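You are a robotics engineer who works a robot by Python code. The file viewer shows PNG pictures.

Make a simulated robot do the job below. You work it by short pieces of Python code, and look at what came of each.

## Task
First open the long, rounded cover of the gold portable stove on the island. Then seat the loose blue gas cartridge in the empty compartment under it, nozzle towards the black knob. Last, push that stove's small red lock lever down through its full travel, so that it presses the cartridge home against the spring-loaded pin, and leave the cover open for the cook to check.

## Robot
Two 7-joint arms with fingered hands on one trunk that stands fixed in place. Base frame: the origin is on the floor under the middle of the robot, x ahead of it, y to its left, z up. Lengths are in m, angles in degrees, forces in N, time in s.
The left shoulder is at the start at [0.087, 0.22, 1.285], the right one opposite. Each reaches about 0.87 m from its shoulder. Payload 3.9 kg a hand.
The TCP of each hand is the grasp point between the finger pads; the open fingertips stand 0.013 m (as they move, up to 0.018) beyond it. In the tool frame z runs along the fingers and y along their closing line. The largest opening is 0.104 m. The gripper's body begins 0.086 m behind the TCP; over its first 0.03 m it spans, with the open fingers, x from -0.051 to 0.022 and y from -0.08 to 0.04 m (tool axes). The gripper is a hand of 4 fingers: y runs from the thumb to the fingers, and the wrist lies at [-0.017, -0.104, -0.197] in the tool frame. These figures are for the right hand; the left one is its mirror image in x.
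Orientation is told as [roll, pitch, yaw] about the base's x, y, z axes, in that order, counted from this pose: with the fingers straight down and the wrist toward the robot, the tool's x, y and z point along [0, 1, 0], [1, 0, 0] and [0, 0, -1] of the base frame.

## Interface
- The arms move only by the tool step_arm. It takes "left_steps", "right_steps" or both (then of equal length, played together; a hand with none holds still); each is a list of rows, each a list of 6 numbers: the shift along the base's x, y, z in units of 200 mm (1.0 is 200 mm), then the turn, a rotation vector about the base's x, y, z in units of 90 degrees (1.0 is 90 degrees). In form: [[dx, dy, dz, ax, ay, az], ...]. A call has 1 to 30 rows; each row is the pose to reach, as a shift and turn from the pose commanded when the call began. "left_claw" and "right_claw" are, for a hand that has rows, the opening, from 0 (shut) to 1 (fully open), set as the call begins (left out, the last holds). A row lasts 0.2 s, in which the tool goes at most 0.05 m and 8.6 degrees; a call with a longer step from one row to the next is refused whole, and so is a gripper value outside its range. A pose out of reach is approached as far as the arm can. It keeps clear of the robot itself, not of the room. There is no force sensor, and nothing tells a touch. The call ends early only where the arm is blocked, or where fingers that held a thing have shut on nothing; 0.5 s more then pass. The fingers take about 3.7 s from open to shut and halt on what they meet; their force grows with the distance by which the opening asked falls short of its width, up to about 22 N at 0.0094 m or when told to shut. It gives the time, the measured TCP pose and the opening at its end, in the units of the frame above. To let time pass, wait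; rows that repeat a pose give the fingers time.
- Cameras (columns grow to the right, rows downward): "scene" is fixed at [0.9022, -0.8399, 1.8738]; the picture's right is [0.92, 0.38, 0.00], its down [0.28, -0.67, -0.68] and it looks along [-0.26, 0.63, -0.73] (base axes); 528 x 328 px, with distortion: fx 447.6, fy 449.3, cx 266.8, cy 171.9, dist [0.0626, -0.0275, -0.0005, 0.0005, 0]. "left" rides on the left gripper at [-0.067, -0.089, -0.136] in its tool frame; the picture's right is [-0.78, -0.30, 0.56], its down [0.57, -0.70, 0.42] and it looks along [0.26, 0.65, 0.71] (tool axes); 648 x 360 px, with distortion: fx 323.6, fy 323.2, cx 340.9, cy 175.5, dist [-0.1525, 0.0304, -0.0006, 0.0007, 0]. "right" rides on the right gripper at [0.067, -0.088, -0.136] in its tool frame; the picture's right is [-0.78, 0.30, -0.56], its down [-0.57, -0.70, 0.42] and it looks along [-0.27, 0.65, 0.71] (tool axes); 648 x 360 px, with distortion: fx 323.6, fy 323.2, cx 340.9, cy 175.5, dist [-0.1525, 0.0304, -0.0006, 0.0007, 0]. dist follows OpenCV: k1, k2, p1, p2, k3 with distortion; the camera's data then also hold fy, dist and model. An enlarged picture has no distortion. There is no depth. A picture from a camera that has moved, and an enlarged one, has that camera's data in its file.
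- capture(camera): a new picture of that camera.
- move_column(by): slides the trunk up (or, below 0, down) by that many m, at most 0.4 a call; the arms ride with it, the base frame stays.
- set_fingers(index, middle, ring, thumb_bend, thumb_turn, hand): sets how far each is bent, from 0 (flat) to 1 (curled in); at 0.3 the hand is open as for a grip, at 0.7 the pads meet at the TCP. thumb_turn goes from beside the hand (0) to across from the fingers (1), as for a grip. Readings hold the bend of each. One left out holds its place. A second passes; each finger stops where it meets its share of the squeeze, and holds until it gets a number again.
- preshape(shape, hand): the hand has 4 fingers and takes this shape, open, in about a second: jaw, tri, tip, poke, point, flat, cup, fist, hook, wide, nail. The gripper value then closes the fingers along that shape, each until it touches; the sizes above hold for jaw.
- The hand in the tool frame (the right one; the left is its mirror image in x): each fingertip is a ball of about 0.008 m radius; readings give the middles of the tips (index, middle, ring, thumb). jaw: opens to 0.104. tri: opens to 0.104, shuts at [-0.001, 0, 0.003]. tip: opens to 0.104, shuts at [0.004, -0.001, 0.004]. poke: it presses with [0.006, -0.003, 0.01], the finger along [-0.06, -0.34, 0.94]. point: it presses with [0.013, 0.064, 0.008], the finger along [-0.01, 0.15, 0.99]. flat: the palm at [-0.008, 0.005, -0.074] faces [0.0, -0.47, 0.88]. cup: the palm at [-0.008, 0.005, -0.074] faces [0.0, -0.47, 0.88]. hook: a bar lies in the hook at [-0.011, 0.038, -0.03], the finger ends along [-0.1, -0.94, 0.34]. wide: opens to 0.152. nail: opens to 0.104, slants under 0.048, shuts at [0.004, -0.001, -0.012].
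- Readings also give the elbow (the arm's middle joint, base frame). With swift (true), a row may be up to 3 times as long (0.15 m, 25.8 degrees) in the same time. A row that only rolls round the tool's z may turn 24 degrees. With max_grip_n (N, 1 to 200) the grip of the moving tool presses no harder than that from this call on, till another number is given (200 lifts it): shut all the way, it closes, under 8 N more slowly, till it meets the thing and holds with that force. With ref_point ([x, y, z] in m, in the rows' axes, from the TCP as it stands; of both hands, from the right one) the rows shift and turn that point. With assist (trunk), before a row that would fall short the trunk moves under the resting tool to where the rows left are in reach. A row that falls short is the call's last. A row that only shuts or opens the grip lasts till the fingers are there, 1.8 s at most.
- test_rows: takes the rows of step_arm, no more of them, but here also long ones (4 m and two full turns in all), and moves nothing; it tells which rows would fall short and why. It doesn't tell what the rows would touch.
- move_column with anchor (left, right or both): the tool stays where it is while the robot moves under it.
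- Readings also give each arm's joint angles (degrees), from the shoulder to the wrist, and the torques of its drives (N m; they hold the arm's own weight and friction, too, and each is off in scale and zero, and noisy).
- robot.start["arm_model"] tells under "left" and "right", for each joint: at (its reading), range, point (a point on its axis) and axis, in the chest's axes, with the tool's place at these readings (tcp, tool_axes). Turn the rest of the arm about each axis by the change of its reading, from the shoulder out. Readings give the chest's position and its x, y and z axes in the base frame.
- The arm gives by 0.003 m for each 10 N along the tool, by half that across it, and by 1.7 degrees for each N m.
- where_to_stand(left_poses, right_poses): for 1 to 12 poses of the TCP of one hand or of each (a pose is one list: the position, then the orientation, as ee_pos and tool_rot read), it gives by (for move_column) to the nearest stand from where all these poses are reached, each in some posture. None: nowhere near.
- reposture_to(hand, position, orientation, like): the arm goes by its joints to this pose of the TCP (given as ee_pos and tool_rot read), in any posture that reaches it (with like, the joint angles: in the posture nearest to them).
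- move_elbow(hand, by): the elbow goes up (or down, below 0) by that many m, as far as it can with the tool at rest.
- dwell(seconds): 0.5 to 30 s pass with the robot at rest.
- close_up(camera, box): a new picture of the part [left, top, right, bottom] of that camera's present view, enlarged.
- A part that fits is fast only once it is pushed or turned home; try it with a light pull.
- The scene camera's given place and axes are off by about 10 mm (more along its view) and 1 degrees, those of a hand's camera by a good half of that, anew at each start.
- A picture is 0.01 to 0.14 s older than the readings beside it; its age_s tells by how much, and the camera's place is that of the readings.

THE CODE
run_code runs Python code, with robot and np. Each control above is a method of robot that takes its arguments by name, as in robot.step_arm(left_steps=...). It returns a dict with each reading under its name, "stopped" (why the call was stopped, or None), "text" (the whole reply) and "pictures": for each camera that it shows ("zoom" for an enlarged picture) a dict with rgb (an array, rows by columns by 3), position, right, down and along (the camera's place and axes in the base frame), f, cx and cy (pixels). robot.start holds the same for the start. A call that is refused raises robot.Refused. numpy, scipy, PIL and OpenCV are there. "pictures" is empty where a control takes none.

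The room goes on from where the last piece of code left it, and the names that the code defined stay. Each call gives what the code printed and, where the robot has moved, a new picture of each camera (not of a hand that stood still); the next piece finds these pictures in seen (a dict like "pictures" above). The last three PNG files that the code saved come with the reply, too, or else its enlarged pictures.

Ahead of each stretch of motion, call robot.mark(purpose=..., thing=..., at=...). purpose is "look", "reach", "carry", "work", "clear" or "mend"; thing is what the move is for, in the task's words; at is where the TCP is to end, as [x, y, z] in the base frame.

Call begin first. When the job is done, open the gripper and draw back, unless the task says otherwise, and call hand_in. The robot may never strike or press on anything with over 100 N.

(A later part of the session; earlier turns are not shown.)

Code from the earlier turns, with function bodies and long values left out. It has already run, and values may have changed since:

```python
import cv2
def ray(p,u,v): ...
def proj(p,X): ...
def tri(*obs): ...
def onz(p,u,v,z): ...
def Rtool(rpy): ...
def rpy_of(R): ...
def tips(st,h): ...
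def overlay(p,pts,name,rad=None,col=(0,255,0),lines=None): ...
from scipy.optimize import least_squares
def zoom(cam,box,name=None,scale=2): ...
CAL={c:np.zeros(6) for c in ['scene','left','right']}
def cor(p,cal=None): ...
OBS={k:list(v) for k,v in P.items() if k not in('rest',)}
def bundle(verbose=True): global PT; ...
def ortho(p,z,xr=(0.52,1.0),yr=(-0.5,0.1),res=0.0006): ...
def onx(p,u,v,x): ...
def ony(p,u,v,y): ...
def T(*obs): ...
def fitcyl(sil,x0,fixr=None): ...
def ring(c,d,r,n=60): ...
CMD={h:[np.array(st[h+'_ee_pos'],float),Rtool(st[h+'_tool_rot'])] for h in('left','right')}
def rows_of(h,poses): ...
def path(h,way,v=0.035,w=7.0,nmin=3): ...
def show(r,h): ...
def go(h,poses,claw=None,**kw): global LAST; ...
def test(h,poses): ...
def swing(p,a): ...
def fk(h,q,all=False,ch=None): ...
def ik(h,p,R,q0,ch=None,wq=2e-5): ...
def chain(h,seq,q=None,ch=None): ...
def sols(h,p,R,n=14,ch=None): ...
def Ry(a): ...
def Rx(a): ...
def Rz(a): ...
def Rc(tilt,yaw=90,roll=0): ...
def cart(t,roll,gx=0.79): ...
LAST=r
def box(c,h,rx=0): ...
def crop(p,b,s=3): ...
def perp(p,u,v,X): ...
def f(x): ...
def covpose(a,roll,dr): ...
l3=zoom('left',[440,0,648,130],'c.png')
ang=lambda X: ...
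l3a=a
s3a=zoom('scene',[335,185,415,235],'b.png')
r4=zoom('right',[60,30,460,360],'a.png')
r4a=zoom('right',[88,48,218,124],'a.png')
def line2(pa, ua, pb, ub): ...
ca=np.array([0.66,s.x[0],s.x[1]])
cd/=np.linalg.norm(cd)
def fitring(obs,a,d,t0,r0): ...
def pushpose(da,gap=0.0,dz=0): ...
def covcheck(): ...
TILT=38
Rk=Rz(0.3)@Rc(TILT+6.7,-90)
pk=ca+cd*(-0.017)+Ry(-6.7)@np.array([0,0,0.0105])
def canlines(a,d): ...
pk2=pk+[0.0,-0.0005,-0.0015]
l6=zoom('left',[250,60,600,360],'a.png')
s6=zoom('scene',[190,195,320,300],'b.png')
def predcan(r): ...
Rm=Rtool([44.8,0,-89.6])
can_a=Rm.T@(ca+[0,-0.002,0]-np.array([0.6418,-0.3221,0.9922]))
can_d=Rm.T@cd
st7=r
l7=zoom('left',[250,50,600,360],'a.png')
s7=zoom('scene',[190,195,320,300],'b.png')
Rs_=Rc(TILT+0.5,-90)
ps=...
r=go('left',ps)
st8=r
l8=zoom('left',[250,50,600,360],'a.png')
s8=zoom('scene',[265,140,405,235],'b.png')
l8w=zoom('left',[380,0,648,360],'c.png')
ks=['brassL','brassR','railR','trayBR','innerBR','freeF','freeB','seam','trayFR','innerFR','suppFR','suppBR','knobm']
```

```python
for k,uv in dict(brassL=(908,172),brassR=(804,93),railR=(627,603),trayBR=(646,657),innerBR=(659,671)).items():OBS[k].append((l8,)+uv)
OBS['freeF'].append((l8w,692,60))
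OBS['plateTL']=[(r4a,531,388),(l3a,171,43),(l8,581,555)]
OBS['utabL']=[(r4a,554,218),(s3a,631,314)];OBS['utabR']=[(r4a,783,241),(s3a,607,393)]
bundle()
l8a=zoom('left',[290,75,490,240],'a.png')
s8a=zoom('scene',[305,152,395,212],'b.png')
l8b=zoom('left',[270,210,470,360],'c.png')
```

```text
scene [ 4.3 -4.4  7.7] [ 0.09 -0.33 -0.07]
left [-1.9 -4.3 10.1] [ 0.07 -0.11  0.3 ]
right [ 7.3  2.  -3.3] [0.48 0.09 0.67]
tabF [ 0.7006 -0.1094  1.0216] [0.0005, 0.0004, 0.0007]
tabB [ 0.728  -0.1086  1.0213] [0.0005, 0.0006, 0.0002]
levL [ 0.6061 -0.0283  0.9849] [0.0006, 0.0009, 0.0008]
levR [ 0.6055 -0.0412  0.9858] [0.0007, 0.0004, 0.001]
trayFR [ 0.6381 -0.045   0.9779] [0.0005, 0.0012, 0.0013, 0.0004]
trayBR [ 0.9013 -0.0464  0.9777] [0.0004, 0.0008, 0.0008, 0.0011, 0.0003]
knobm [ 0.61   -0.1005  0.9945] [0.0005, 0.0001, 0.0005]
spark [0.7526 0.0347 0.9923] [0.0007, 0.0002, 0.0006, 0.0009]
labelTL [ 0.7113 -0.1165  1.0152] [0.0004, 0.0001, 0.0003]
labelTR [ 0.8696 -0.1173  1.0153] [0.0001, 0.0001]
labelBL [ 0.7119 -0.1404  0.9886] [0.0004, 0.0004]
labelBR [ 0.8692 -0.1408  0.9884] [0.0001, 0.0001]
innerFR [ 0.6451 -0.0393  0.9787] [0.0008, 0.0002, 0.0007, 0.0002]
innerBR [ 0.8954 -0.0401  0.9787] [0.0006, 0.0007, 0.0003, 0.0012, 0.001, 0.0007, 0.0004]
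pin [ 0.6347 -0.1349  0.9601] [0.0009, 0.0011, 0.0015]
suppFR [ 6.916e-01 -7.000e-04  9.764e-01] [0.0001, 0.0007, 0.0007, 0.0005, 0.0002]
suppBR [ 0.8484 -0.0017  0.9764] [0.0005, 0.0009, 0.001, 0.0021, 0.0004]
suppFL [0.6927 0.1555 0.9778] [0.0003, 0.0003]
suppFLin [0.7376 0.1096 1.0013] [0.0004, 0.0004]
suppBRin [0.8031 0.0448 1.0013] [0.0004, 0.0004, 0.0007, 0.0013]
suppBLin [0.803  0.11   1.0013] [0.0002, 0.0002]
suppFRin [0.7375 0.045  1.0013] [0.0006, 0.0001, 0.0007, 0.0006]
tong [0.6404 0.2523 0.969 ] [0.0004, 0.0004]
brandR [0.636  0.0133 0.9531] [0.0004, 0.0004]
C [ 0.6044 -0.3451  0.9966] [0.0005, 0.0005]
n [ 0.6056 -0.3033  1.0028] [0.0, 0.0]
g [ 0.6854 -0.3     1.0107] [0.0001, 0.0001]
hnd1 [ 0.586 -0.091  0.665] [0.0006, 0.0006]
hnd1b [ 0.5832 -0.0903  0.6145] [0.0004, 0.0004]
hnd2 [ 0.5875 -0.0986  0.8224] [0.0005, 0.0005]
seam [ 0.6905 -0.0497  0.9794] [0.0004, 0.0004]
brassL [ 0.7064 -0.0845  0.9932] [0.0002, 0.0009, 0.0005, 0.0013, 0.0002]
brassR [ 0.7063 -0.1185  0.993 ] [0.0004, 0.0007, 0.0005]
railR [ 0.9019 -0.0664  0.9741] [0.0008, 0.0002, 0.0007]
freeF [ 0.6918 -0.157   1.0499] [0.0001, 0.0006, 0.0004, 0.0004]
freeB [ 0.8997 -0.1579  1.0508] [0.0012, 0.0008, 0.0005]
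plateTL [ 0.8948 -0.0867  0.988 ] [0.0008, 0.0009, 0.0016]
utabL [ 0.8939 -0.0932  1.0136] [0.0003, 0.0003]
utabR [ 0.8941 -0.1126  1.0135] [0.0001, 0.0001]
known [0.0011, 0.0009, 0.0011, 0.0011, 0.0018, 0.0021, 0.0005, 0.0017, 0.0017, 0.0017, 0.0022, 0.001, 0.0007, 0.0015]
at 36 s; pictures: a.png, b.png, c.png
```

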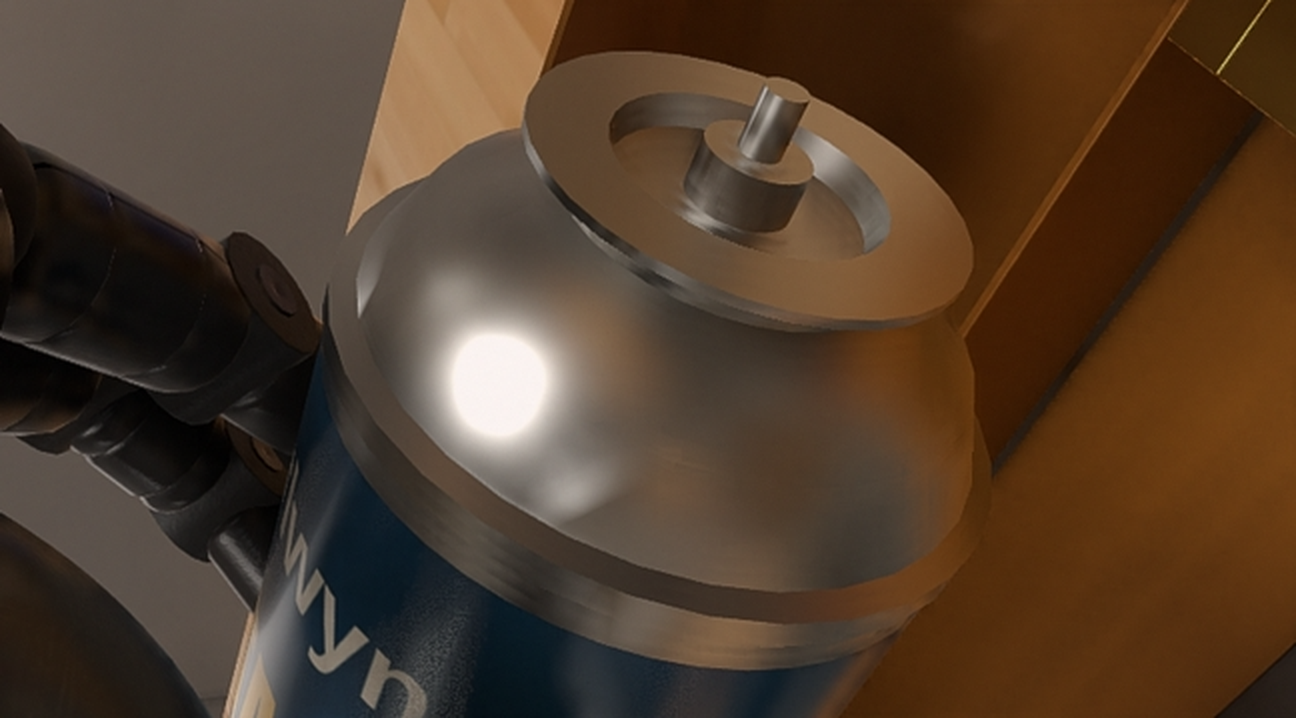

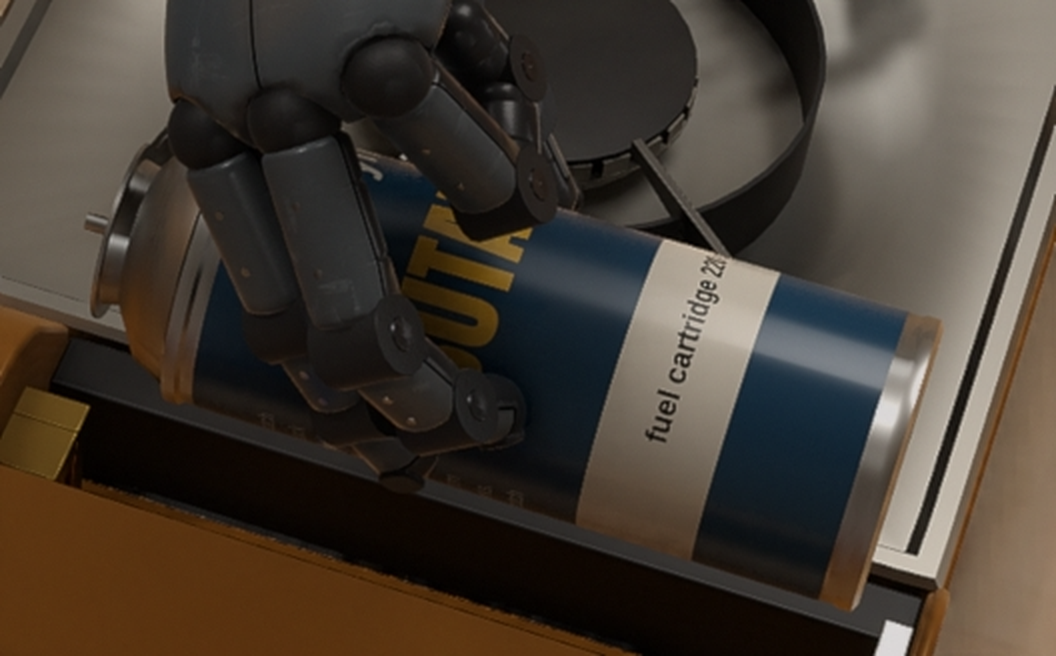

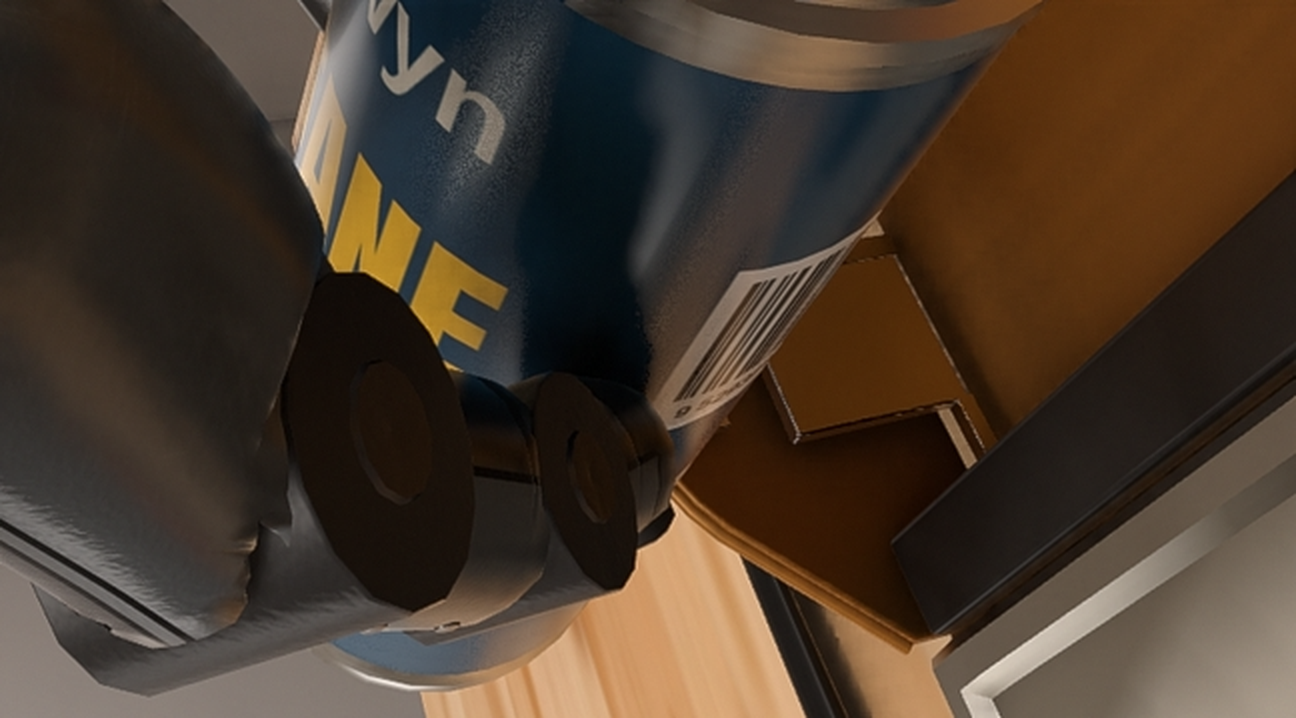

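```python
def pnp(obs,cam,tag):
    c0=CAL[cam].copy()
    def f(x):
        res=[]
        for p,u,v,X in obs:
            q=dict(p);q['cam']=cam;o,r=ray(cor(q,{cam:c0+x}),u,v);res+=list(np.cross(X-o,r)/0.0005)
        return np.r_[res,x/np.array([.0015]*3+[.004]*3)]
    s=least_squares(f,np.zeros(6));CAL[tag]=c0+s.x;print(tag,(s.x[:3]*1000).round(1),np.degrees(s.x[3:]).round(2),np.abs(s.fun[:-6]).max()*.5)
pnp([(p,u,v,PT[k]) for k in OBS for p,u,v in OBS[k] if (p is l8 or p is l8w) and k!='plateTL'],'left','L8')
def tag(p,t):q=dict(p);q['cam']=t;return q
A8,B8=tag(l8a,'L8'),tag(l8b,'L8')
def ringres(p,u,v,c,d,rad):
    o,r=ray(cor(p),u,v);G=ring(c,d,rad,361)-o
    e1=np.cross(r,[0,0,1.]);e1/=np.linalg.norm(e1);e2=np.cross(r,e1);q=np.c_[G@e1,G@e2]
    a=q[:-1];b=q[1:]-a;t=np.clip(-(a*b).sum(1)/(b*b).sum(1),0,1);w=a+b*t[:,None];i=np.argmin((w*w).sum(1))
    return np.linalg.norm(w[i])*np.sign(b[i,0]*w[i,1]-b[i,1]*w[i,0])
def fitcan(D,x0,prior):
    def f(x):
        b=x[:3];d=np.array([1,x[3],x[4]]);d/=np.linalg.norm(d);Ln,Lf,Ls,rb,rr,rf=x[5:];res=[]
        for p,u,v in D.get('sil',[]):
            o,r=ray(cor(p),u,v);n=np.cross(r,d);n/=np.linalg.norm(n);res.append(abs((o-b)@n)-rb)
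        for p,u,v in D.get('base',[]):res.append(ringres(p,u,v,b,d,rr))
        for p,u,v in D.get('sh',[]):res.append(ringres(p,u,v,b-d*Ls,d,rr))
        for p,u,v in D.get('fl',[]):res.append(ringres(p,u,v,b-d*Lf,d,rf))
        for p,u,v in D.get('tip',[]):res+=list(2*perp(p,u,v,b-d*Ln))
        return np.r_[res,(x[5:]-x0[5:])*prior]
    s=least_squares(f,x0,x_scale=0.01);x=s.x;d=np.array([1,x[3],x[4]]);d/=np.linalg.norm(d)
    print('base',x[:3].round(4),'tip',(x[:3]-d*x[5]).round(4),'yaw,pitch',np.degrees(x[3:5]).round(2),'dims',x[5:].round(4),'rms',round(float(np.sqrt(np.mean(s.fun**2))),5));return x,d
D=dict(sil=[(s8a,662,239),(s8a,780,273),(s8a,905,313),(s8a,196,404),(s8a,576,523),(s8a,692,560),(s8a,818,598),(A8,300,440),(A8,236,690),(B8,975,75),(B8,876,216),(B8,700,450)],
 base=[(s8a,944,323),(s8a,856,606),(s8a,915,420),(s8a,884,520),(B8,380,686),(B8,440,692),(B8,500,677)],
 sh=[(A8,329,290),(A8,352,375),(A8,430,470),(A8,560,560),(A8,700,612),(A8,830,623),(A8,930,590),(A8,990,495),(A8,370,205)],
 fl=[(A8,525,125),(A8,560,66),(A8,640,51),(A8,730,66),(A8,880,140),(A8,950,205),(A8,972,262),(A8,930,313),(A8,830,322),(A8,700,285),(A8,580,205),(s8a,95,315),(s8a,103,240),(s8a,135,165)],
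 tip=[(A8,787,89),(s8a,85,221)])
x8,d8=fitcan(D,np.array([0.884,-0.09,1.064,0,0,0.1837,0.176,0.155,0.0323,0.033,0.02]),0.1)
def clines(x,d):return [ring(x[:3]-d*t,d,r) for t,r in[(0,x[9]),(x[7],x[9]),(x[6],x[10]),(x[5],0.002)]]
overlay(cor(tag(l8,'L8')),[],'a.png',lines=clines(x8,d8));overlay(cor(s8a),[PT['brassL'],PT['utabL']],'b.png',lines=clines(x8,d8))
print('plate',T((r4a,531,388),(l3a,171,43),(B8,798,436)),[onz(cor(s3a),*uv,0.9875) for uv in [(604,401),(588,449)]],onz(cor(s8a),90,406,0.993))
print('skirt top',line2(l3,[(425,0),(940,213)],r4,[(497,167),(512,600)]),line2(A8,[(1150,62),(965,335)],r4,[(497,167),(512,600)]))
print('rail',line2(tag(l8,'L8'),[(627,603),(1092,181)],r4,[(322,141),(272,655)]))
print('floor',T((r4a,890,628),(l3a,433,120),(B8,897,254)))
```

```text
L8 [-0.1 -0.1  0.2] [ 0.06  0.   -0.01] 0.1983311561160328
base [ 0.8875 -0.0923  1.0633] tip [ 0.703  -0.0925  1.0651] yaw,pitch [ 0.07 -0.57] dims [0.1845 0.1758 0.1553 0.0324 0.0333 0.0205] rms 0.00024
plate (array([ 0.895 , -0.0868,  0.9874]), [0.0005, 0.0007, 0.0011]) [array([ 0.8938, -0.0928,  0.9875]), array([ 0.8937, -0.1051,  0.9875])] [ 0.7057 -0.0832  0.993 ]
skirt top [-0.1385  0.9697] [-0.1386  0.9675]
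rail [-0.0666  0.9721]
floor (array([ 0.8954, -0.1182,  0.9464]), [0.0005, 0.0007, 0.0003])
at 36 s; pictures: a.png, b.png
```

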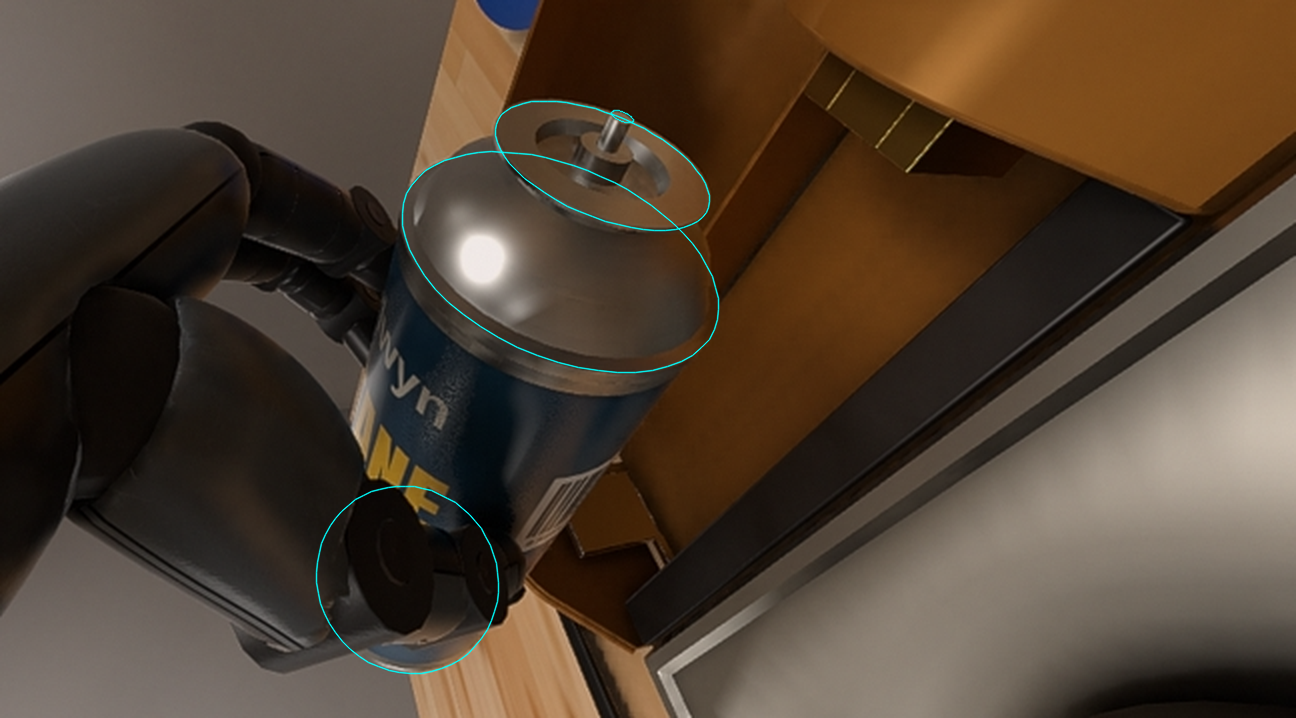

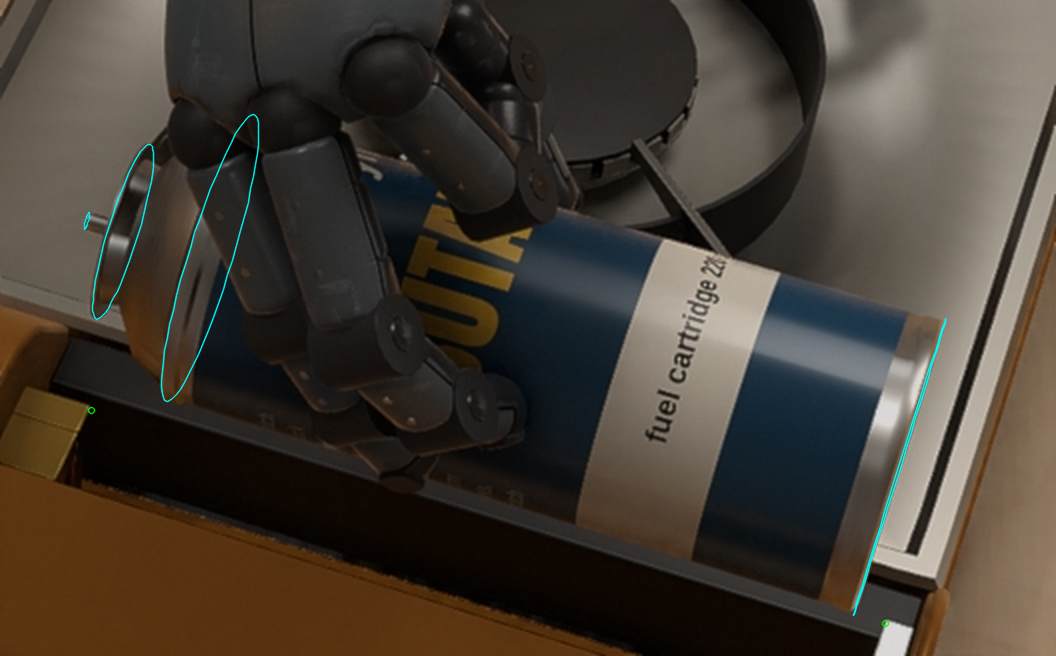

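```python
Rs_=Rz(-0.3)@Rc(TILT+0.9,-90)
ps=path('left',[([0.795,-0.091,1.045],Rs_),([0.7962,-0.0965,1.0135],Rs_)],v=0.014)
r=go('left',ps);st9=r
def carried(st_from,st_to,x,d):
    Ra,Rb=Rtool(st_from['left_tool_rot']),Rtool(st_to['left_tool_rot']);y=x.copy()
    y[:3]=np.array(st_to['left_ee_pos'])+Rb@Ra.T@(x[:3]-st_from['left_ee_pos']);e=Rb@Ra.T@d;y[3:5]=e[1:]/e[0];return y,e
x9,d9=carried(st8,r,x8,d8);print(x9[:3],x9[:3]-d9*x9[5])
l9a=zoom('left',[290,45,530,240],'a.png')
s9a=zoom('scene',[300,168,390,228],'b.png')
l9b=zoom('left',[270,210,470,360],'c.png')
for k in['brassL','brassR','railR','trayBR','innerBR','freeF']:print(k,proj(cor(tag(l9a,'L8')),PT[k]).round(0),proj(cor(tag(l9b,'L8')),PT[k]).round(0))
print('tip',proj(cor(tag(l9a,'L8')),x9[:3]-d9*x9[5]),proj(cor(s9a),x9[:3]-d9*x9[5]))
```

```text
t 37.6 stopped None
  ee_pos [0.7964, -0.0932, 1.0186]
  tool_rot [39.0, -0.8, -90.3]
  width 0.059
  bend [0.42, 0.48, 1.0, 0.52, 1.0]
  fingertips [[-0.0111, 0.0418, 0.0069], [0.0114, 0.0375, 0.003], [0.0294, -0.0051, -0.0652], [0.0003, -0.0333, 0.003]]
  joint angles [86.9, 16.3, -67.5, 45.0, 91.6, -39.7, -62.4]
  joint torques [19.1, 1.6, 6.9, 2.2, -0.34, 0.62, -0.16]
  elbow [0.3787, 0.1883, 1.1831]
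  cmd [ 0.7962 -0.0965  1.0135] [ 38.9   0.  -90.3] rows 5
[ 0.89207247 -0.09821216  1.00591308] [ 0.70759374 -0.09744938  1.00646799]
brassL [[868. 278.]] [[1119. -412.]]
brassR [[706. 114.]] [[ 913. -620.]]
railR [[ 493. 1115.]] [[643. 651.]]
trayBR [[ 514. 1227.]] [[669. 793.]]
innerBR [[ 531. 1258.]] [[691. 832.]]
freeF [[ 193. -216.]] [[  262. -1039.]]
tip [[690.98247361 210.21855992]] [[135.85145679 238.46973001]]
at 38 s; pictures: scene, left, a.png, b.png, c.png
```

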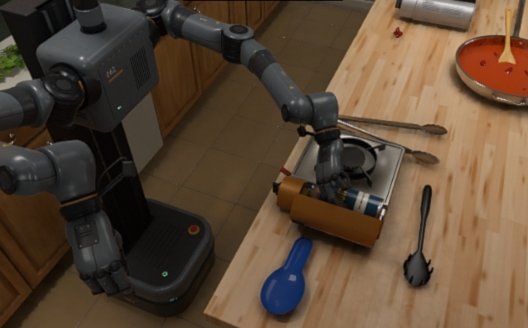

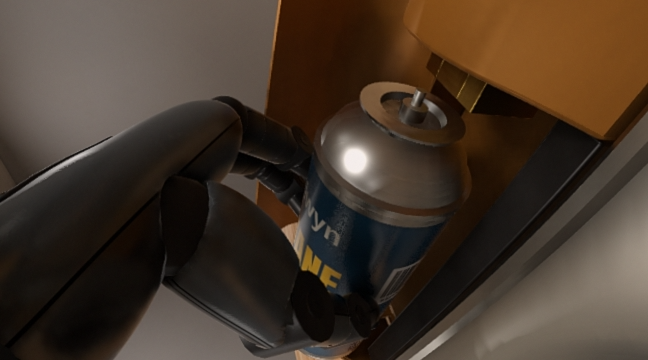

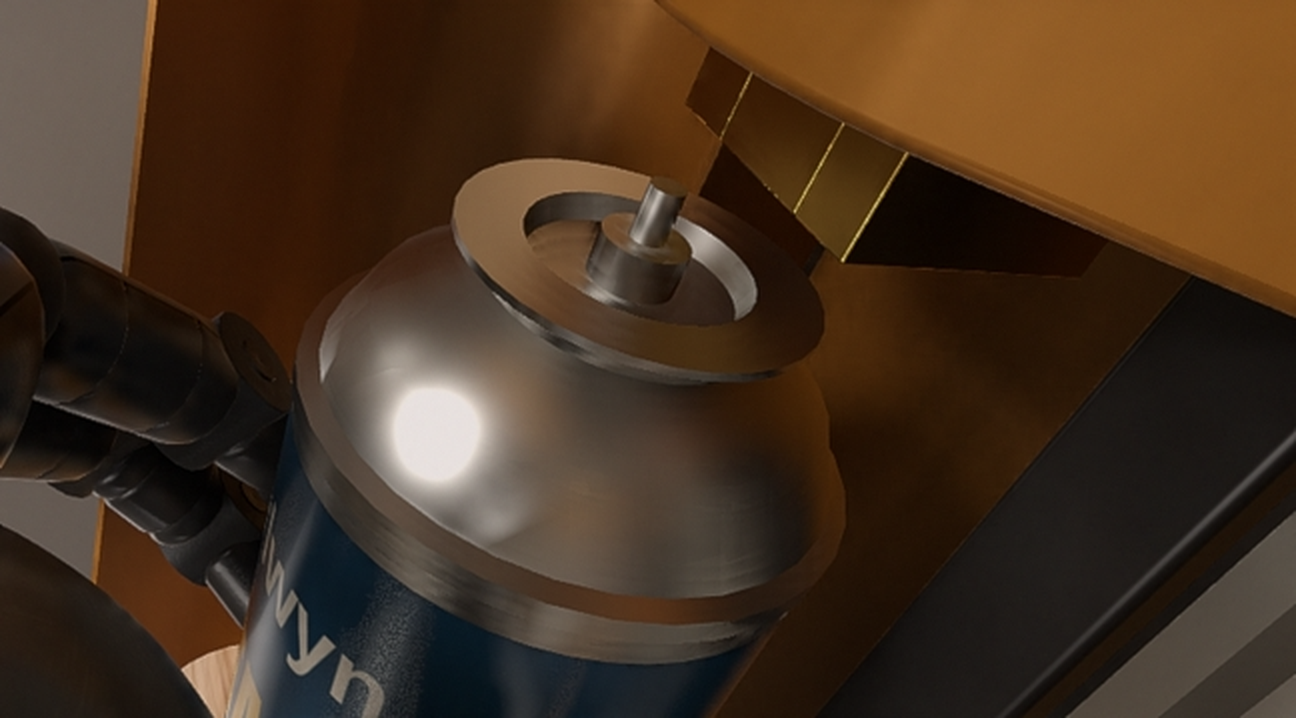

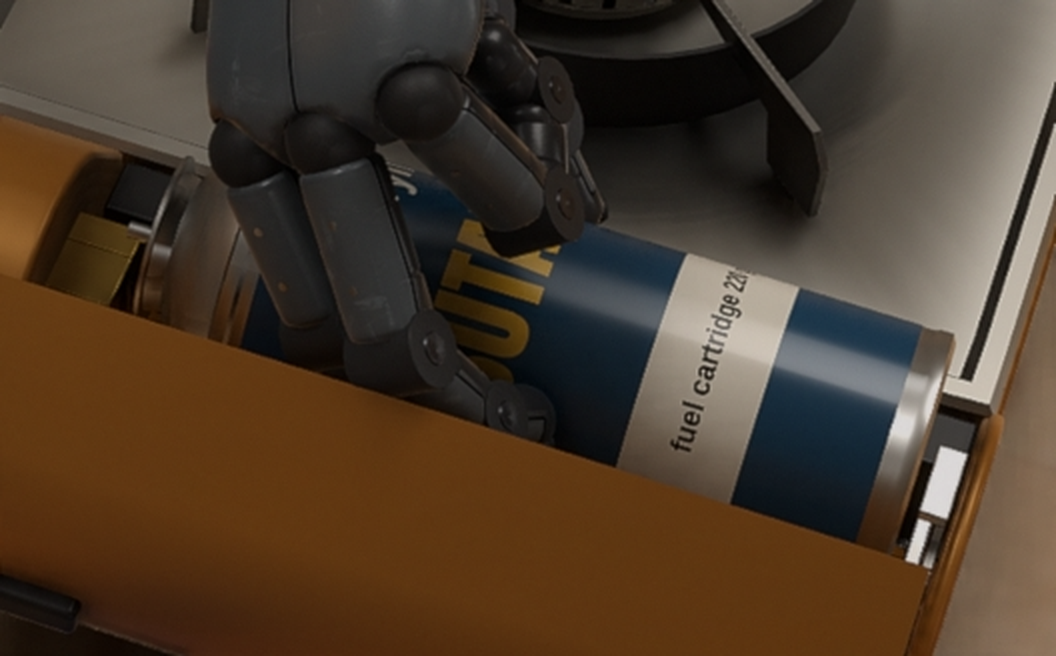

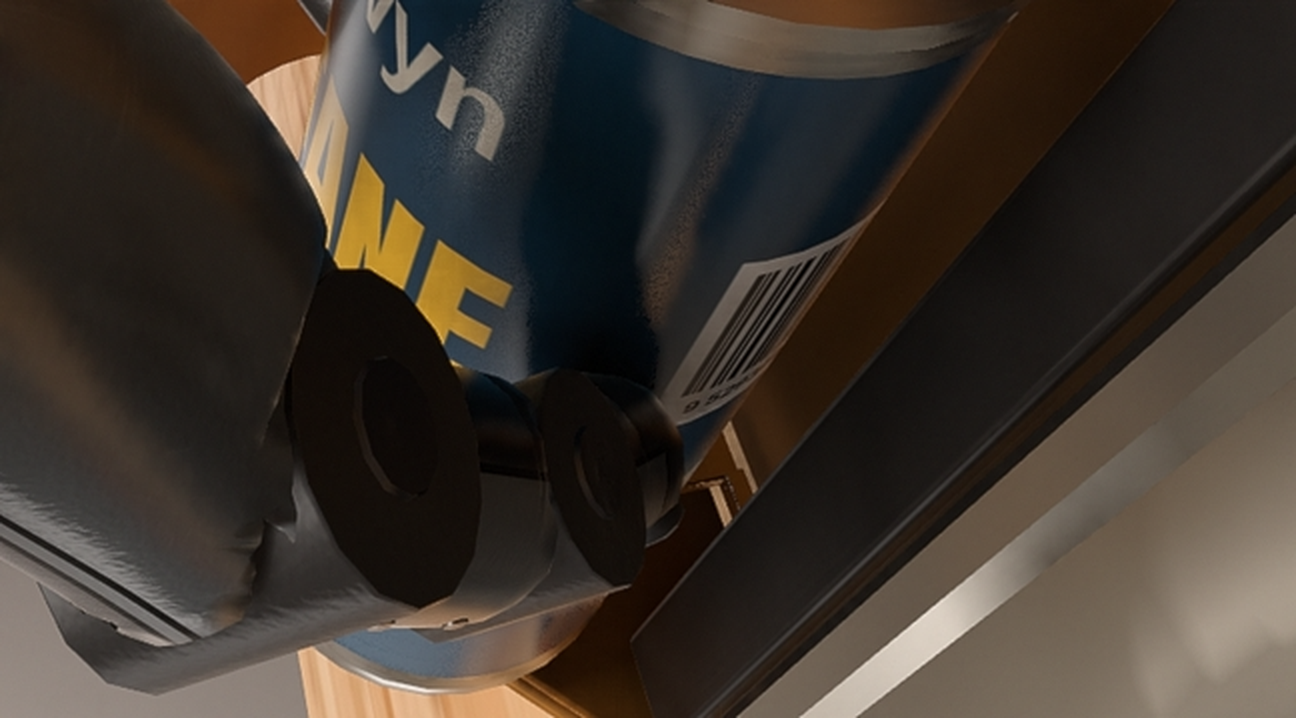

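```python
def jac(h,q,at=None):
    p,R=fk(h,q);J=np.zeros((6,7));loc=np.zeros(3) if at is None else R.T@(np.array(at)-p)
    for i in range(7):
        dq=np.array(q,float);dq[i]+=0.01;p2,R2=fk(h,dq);J[:3,i]=(p2+R2@loc-p-R@loc)/np.radians(.01);J[3:,i]=cv2.Rodrigues(R2@np.linalg.inv(R))[0].ravel()/np.radians(.01)
    return J
def force(h,a,b,at=None):
    J=jac(h,b[h+'_joint angles'],at)[:3];dt=np.array(b[h+'_joint torques'])-a[h+'_joint torques'];W=1/np.array([1.2,1.2,.8,.7,.15,.15,.1])
    F=np.linalg.lstsq(J.T*W[:,None],-dt*W,rcond=None)[0];return F.round(1),((J.T@F+dt)*W).round(1)
print(force('left',st8,st9,[0.78,-0.155,1.05]))
# middle PIP disc in the scene picture, two poses
o1,r1_=ray(cor(s8a),402,331);o2,r2_=ray(cor(s9a),433,347);o3,r3_=ray(cor(s7),393,368)
A=np.zeros((3,3));b=np.zeros(3)
for s_,o,rr in((st8,o1,r1_),(st9,o2,r2_),(st7,o3,r3_)):
    R=Rtool(s_['left_tool_rot']);o=R.T@(o-s_['left_ee_pos']);rr=R.T@rr;M=np.eye(3)-np.outer(rr,rr);A+=M;b+=M@o
    print([ (o+rr*(x-o[0])/rr[0]).round(4) for x in(0.018,0.021)])
print('mid PIP tool',np.linalg.solve(A,b))
R=Rtool(st9['left_tool_rot']);o,rr=ray(cor(l9a),260,365);o=R.T@(o-st9['left_ee_pos']);rr=R.T@rr
for x in(-0.021,-0.024):
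    X=o+rr*(x-o[0])/rr[0];print('idx PIP',X.round(4),(R@X+st9['left_ee_pos']).round(4))
print('cover edge in scene',proj(cor(s9a),[PT['freeF'],PT['freeB']]),'stove',proj(cor(s9a),[PT['suppBR'],PT['utabL']]))
l9c=zoom('left',[170,40,400,260],'a.png');overlay(cor(l9c),[],'a.png',lines=[np.linspace(PT['freeF'],PT['freeB'],20)])
s9c=zoom('scene',[255,100,415,250],'b.png')
```

```text
(array([1.7, 5.5, 5.2]), array([ 0.4, -0.2, -0.2, -0.5,  0.2,  0. , -0.2]))
[array([ 0.018 ,  0.0532, -0.0328]), array([ 0.021 ,  0.0568, -0.0356])]
[array([ 0.018,  0.053, -0.035]), array([ 0.021 ,  0.0565, -0.0378])]
[array([ 0.018 ,  0.054 , -0.0351]), array([ 0.021 ,  0.0558, -0.0368])]
mid PIP tool [ 0.01976435  0.05515673 -0.0357509 ]
idx PIP [-0.021   0.0382 -0.0393] [ 0.7552 -0.1309  1.0364]
idx PIP [-0.024   0.0304 -0.0454] [ 0.749  -0.1231  1.0392]
cover edge in scene [[ -8.78597555 276.69727011]
 [929.77354053 570.71067937]] stove [[810.29212579 213.66900574]
 [939.49091327 448.59616977]]
at 38 s; pictures: a.png, b.png
```

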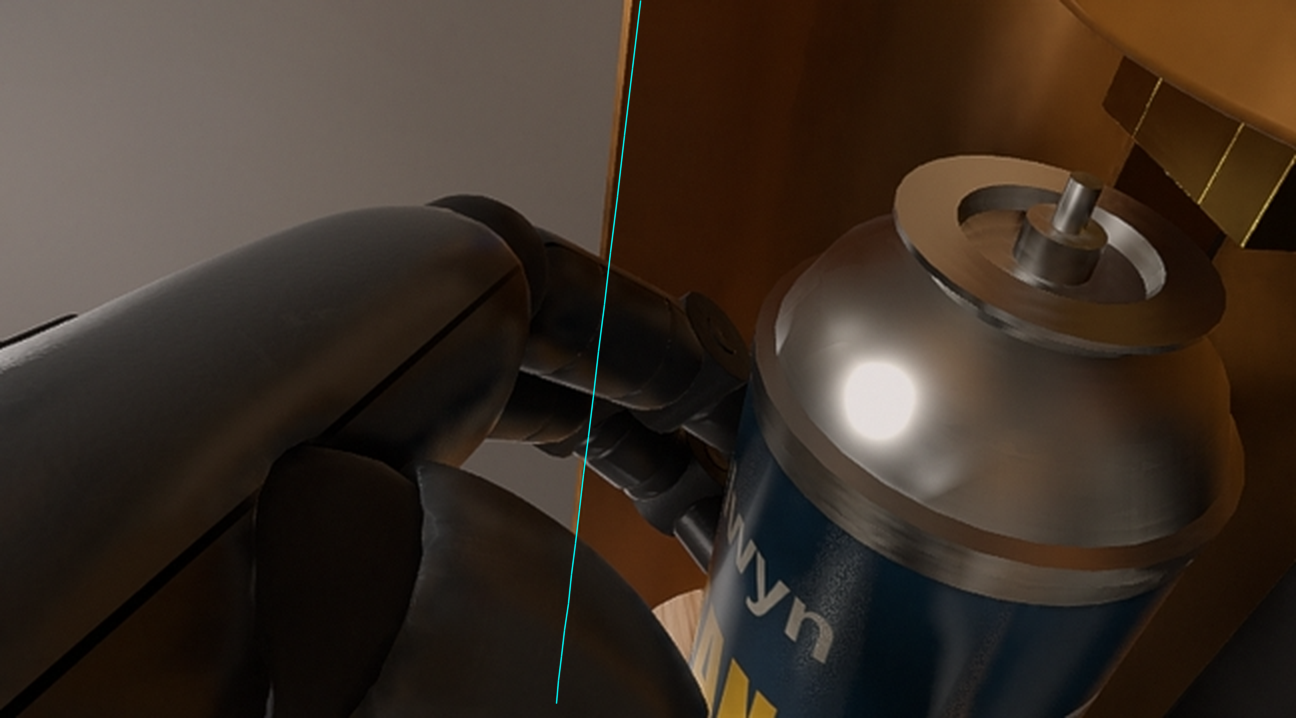

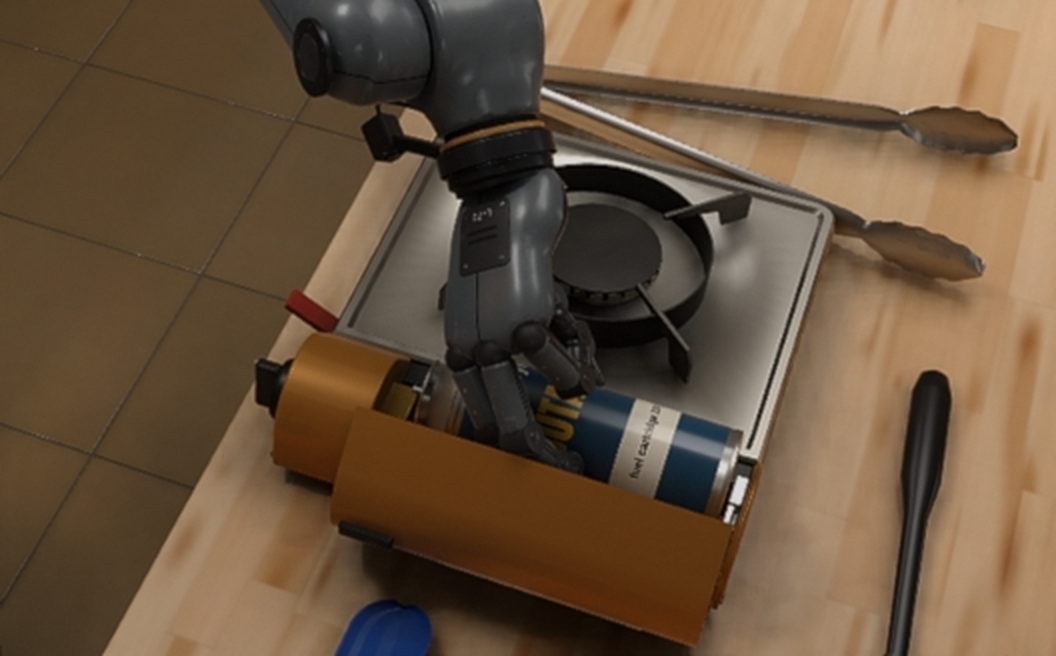

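```python
R8=Rtool(st8['left_tool_rot']);axl=R8.T@(x8[:3]-d8*0.0956-np.array(st8['left_ee_pos']))
def seat(x,y,z,roll,dt=0):
    R=Rx(roll)@Ry(-dt)@Rs_;return (np.array([x,y,z])-R@axl,R)
ps=[seat(0.7962,-0.0975,1.004,-3.5),seat(0.7962,-0.0975,1.001,-6),seat(0.7964,-0.0985,0.9975,-6)]
test('left',ps+[seat(0.797,-0.102,0.978,-6)])
r=go('left',ps);st10=r;print(force('left',st8,r))
x10,d10=carried(st8,r,x8,d8);print(x10[:3],x10[:3]-d10*x10[5])
l10a=zoom('left',[290,45,530,240],'a.png')
s10a=zoom('scene',[300,168,390,228],'b.png')
l10b=zoom('left',[270,210,470,360],'c.png')
print('tip',proj(cor(tag(l10a,'L8')),x10[:3]-d10*x10[5]),proj(cor(s10a),x10[:3]-d10*x10[5]))
```

```text
every row is in reach
left fingertips at the last pose, as now bent (base frame): [[0.791, -0.139, 0.984], [0.807, -0.133, 0.999], [0.779, -0.084, 1.06], [0.798, -0.064, 0.986]]
t 38.7 stopped None
  ee_pos [0.7953, -0.093, 1.0108]
  tool_rot [38.9, -5.9, -90.4]
  width 0.0593
  bend [0.42, 0.48, 1.0, 0.52, 1.0]
  fingertips [[-0.0111, 0.0418, 0.0069], [0.0114, 0.0375, 0.003], [0.0294, -0.0051, -0.0652], [0.0001, -0.0336, 0.0031]]
  joint angles [84.3, 19.2, -67.0, 48.6, 94.8, -35.7, -63.2]
  joint torques [20.97, 6.63, 9.05, 0.99, -0.98, 1.42, 0.06]
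  elbow [0.3792, 0.2042, 1.173]
  cmd [ 0.7963 -0.0928  1.0094] [ 38.9  -6.  -90.3] rows 3
(array([ 0.8,  0.9, -0.6]), array([-0.6,  0.3,  0.4,  0.4, -0.2,  0.1,  0.3]))
[ 0.89093331 -0.09930605  0.9983982 ] [ 0.70645802 -0.09813808  0.99928925]
tip [[709.76485241 190.11649124]] [[128.27065998 259.29177055]]
at 39 s; pictures: scene, left, a.png, b.png, c.png
```

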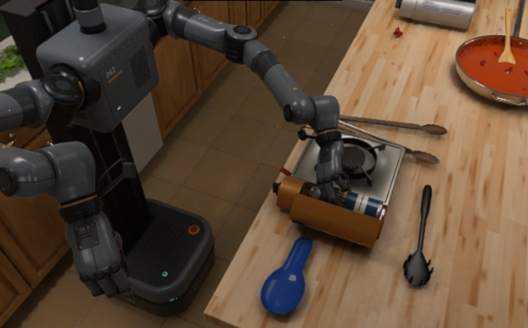

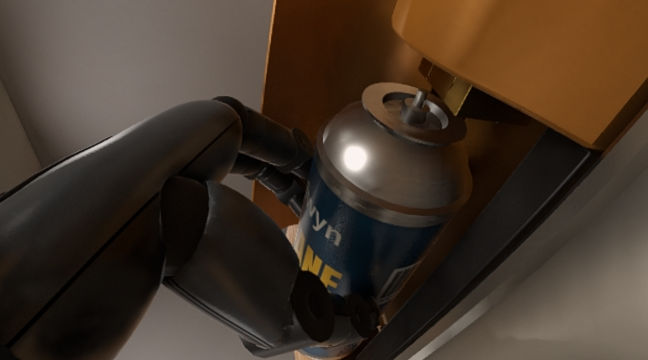

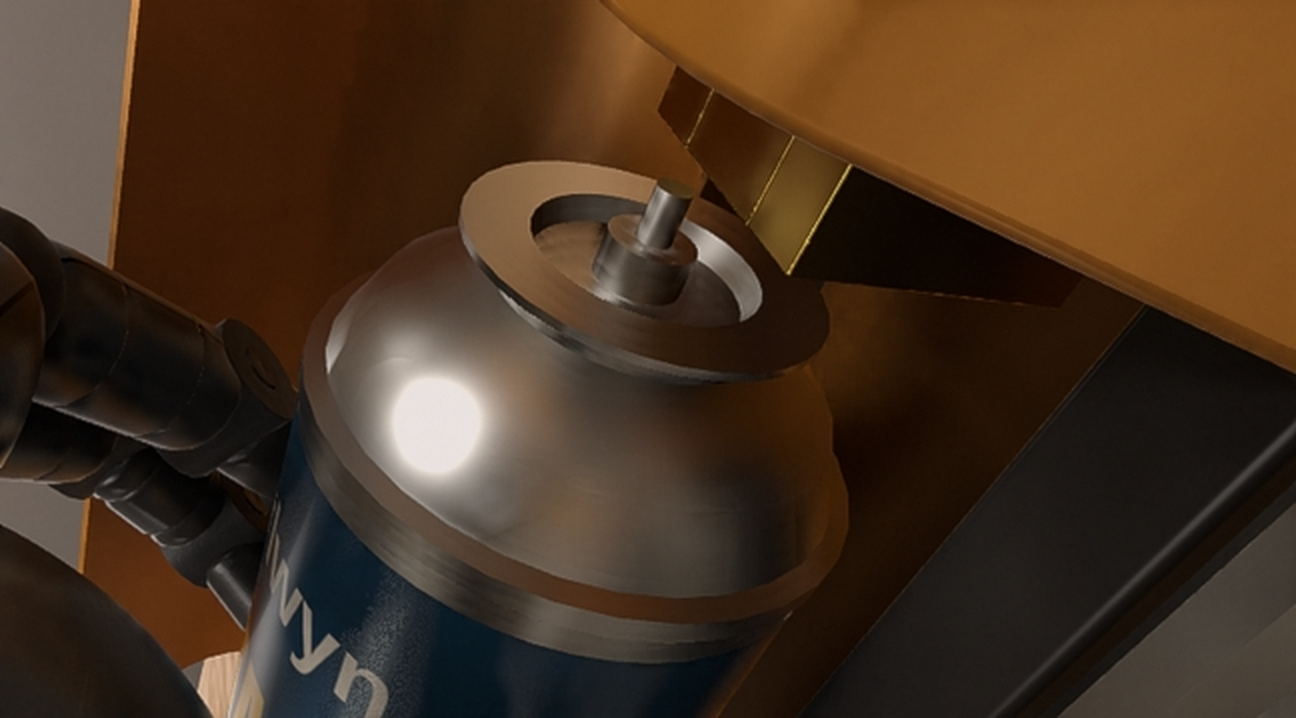

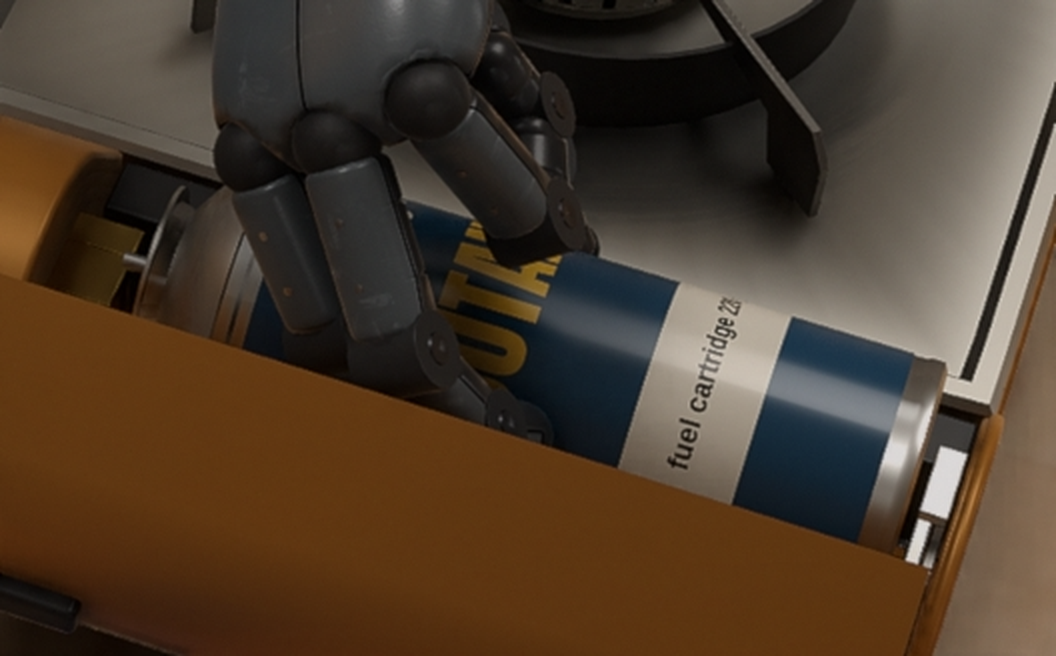

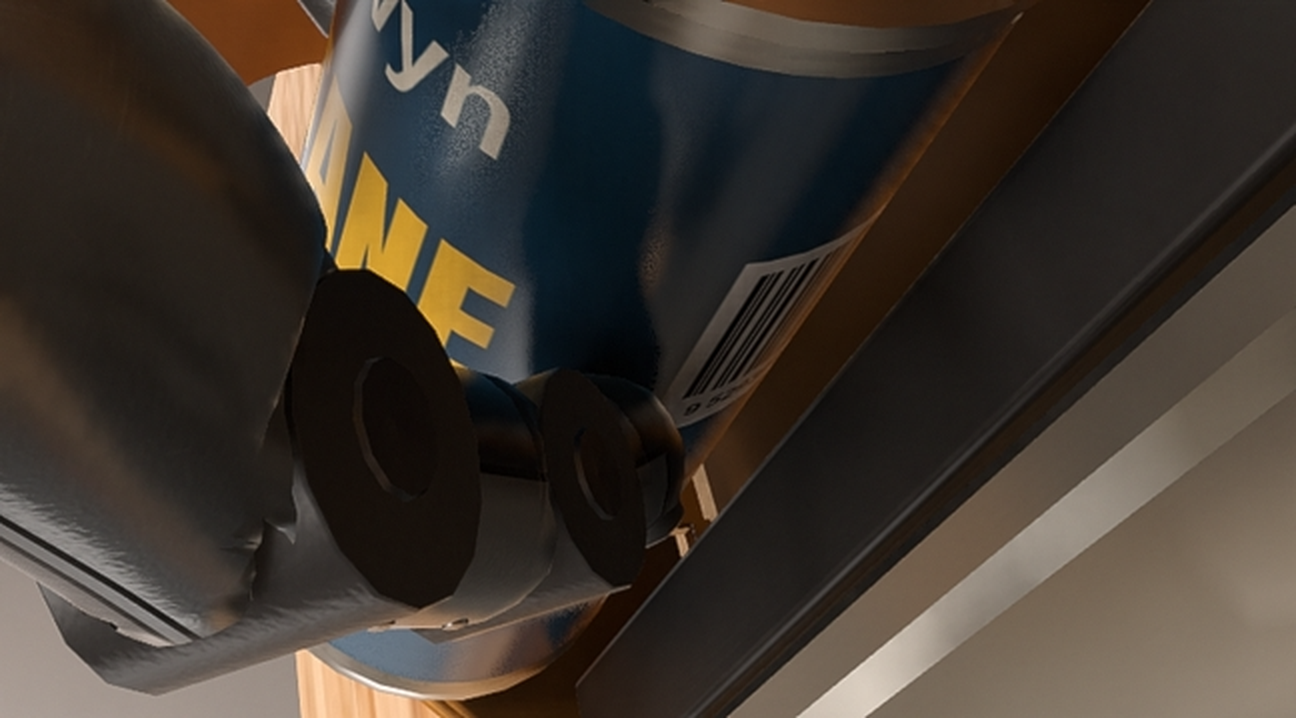

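```python
pnp([(l10a,788,274,PT['brassL']),(l10a,657,108,PT['brassR']),(l10b,577,686,PT['railR'])],'left','L10')
A_,B_=tag(l10a,'L10'),tag(l10b,'L10')
D=dict(sil=[(s10a,680,282),(s10a,792,317),(s10a,912,353),(B_,305,145),(B_,985,65),(B_,880,210),(B_,720,440)],
 base=[(s10a,947,365),(s10a,922,455),(s10a,895,545),(B_,380,691),(B_,440,699),(B_,500,687)],
 sh=[(A_,302,365),(A_,340,455),(A_,470,560),(A_,620,615),(A_,720,620),(A_,810,580),(A_,848,510)],
 fl=[(A_,459,215),(A_,490,170),(A_,550,161),(A_,630,172),(A_,828,325),(A_,790,368),(A_,700,373),(A_,590,338),(A_,500,281)],
 tip=[(A_,675,188),(s10a,123,259)])
x10,d10=fitcan(D,x10,3.0)
print('brass (scene)',onz(cor(s10a),145,231,0.993),onz(cor(s10a),108,305,0.993),'tab',onz(cor(s10a),938,447,1.0135),onz(cor(s10a),920,512,1.0135))
```

```text
L10 [ 2.5 -0.1 -0.8] [0.03 0.1  0.07] 0.17498644857008583
base [ 0.8901 -0.0969  0.996 ] tip [ 0.7057 -0.0987  0.9996] yaw,pitch [ 0.56 -1.13] dims [0.1844 0.1758 0.1554 0.0326 0.0331 0.0204] rms 0.00033
brass (scene) [ 0.7058 -0.083   0.993 ] [ 0.7053 -0.108   0.993 ] tab [ 0.8935 -0.0927  1.0135] [ 0.8939 -0.1122  1.0135]
at 39 s; pictures: none, as the robot has not moved
```

```python
Rs_=Rz(-0.5)@Rs_
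ps=[seat(0.799,-0.099,0.9972,-6,0.5),seat(0.799,-0.0995,0.9945,-6,0.7),seat(0.799,-0.1002,0.990,-6,0.7),seat(0.7988,-0.1012,0.9855,-6,0.7)]
r=go('left',ps);st11=r;F=force('left',st8,r)[0];print(F)
l11=zoom('left',[290,45,530,240],'a.png')
if abs(r['left_ee_pos'][2]-CMD['left'][0][2])<0.0028 and np.linalg.norm(F)<3.5:
    r=go('left',[seat(0.7986,-0.102,0.982,-5.5,0.7),seat(0.7984,-0.1024,0.979,-5,0.7)]);st11=r;print(force('left',st8,r))
l11a=zoom('left',[290,45,530,240],'c.png')
s11a=zoom('scene',[300,168,390,228],'b.png')
```

```text
t 40.0 stopped None
  ee_pos [0.7981, -0.096, 1.0]
  tool_rot [39.8, -5.8, -90.8]
  width 0.0599
  bend [0.42, 0.48, 1.0, 0.52, 1.0]
  fingertips [[-0.0111, 0.0418, 0.0069], [0.0114, 0.0375, 0.003], [0.0294, -0.0051, -0.0652], [0.0, -0.033, 0.0031]]
  joint angles [83.5, 17.3, -66.4, 46.3, 94.7, -34.7, -65.9]
  joint torques [21.68, 6.75, 8.53, 1.22, -0.95, 1.35, 0.0]
  elbow [0.3802, 0.1986, 1.1678]
  cmd [ 0.7986 -0.0955  0.9974] [ 39.7  -6.  -90.8] rows 4
[ 1.3  0.7 -0.9]
t 40.9 stopped None
  ee_pos [0.7985, -0.0968, 0.9919]
  tool_rot [39.9, -5.1, -90.8]
  width 0.0596
  bend [0.42, 0.48, 1.0, 0.52, 1.0]
  fingertips [[-0.0111, 0.0418, 0.0069], [0.0114, 0.0375, 0.003], [0.0294, -0.0051, -0.0652], [0.0004, -0.0333, 0.0028]]
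  joint angles [83.3, 16.8, -67.0, 46.1, 93.9, -34.3, -65.5]
  joint torques [21.98, 6.23, 8.87, 0.71, -0.91, 1.34, 0.08]
  elbow [0.3777, 0.1957, 1.1651]
  cmd [ 0.7982 -0.0969  0.991 ] [ 39.7  -5.  -90.8] rows 2
(array([ 1.9,  0.5, -1.3]), array([ 0.1, -0.1,  0. , -0.2,  0. ,  0. ,  0.3]))
at 41 s; pictures: scene, left, a.png, c.png, b.png
```

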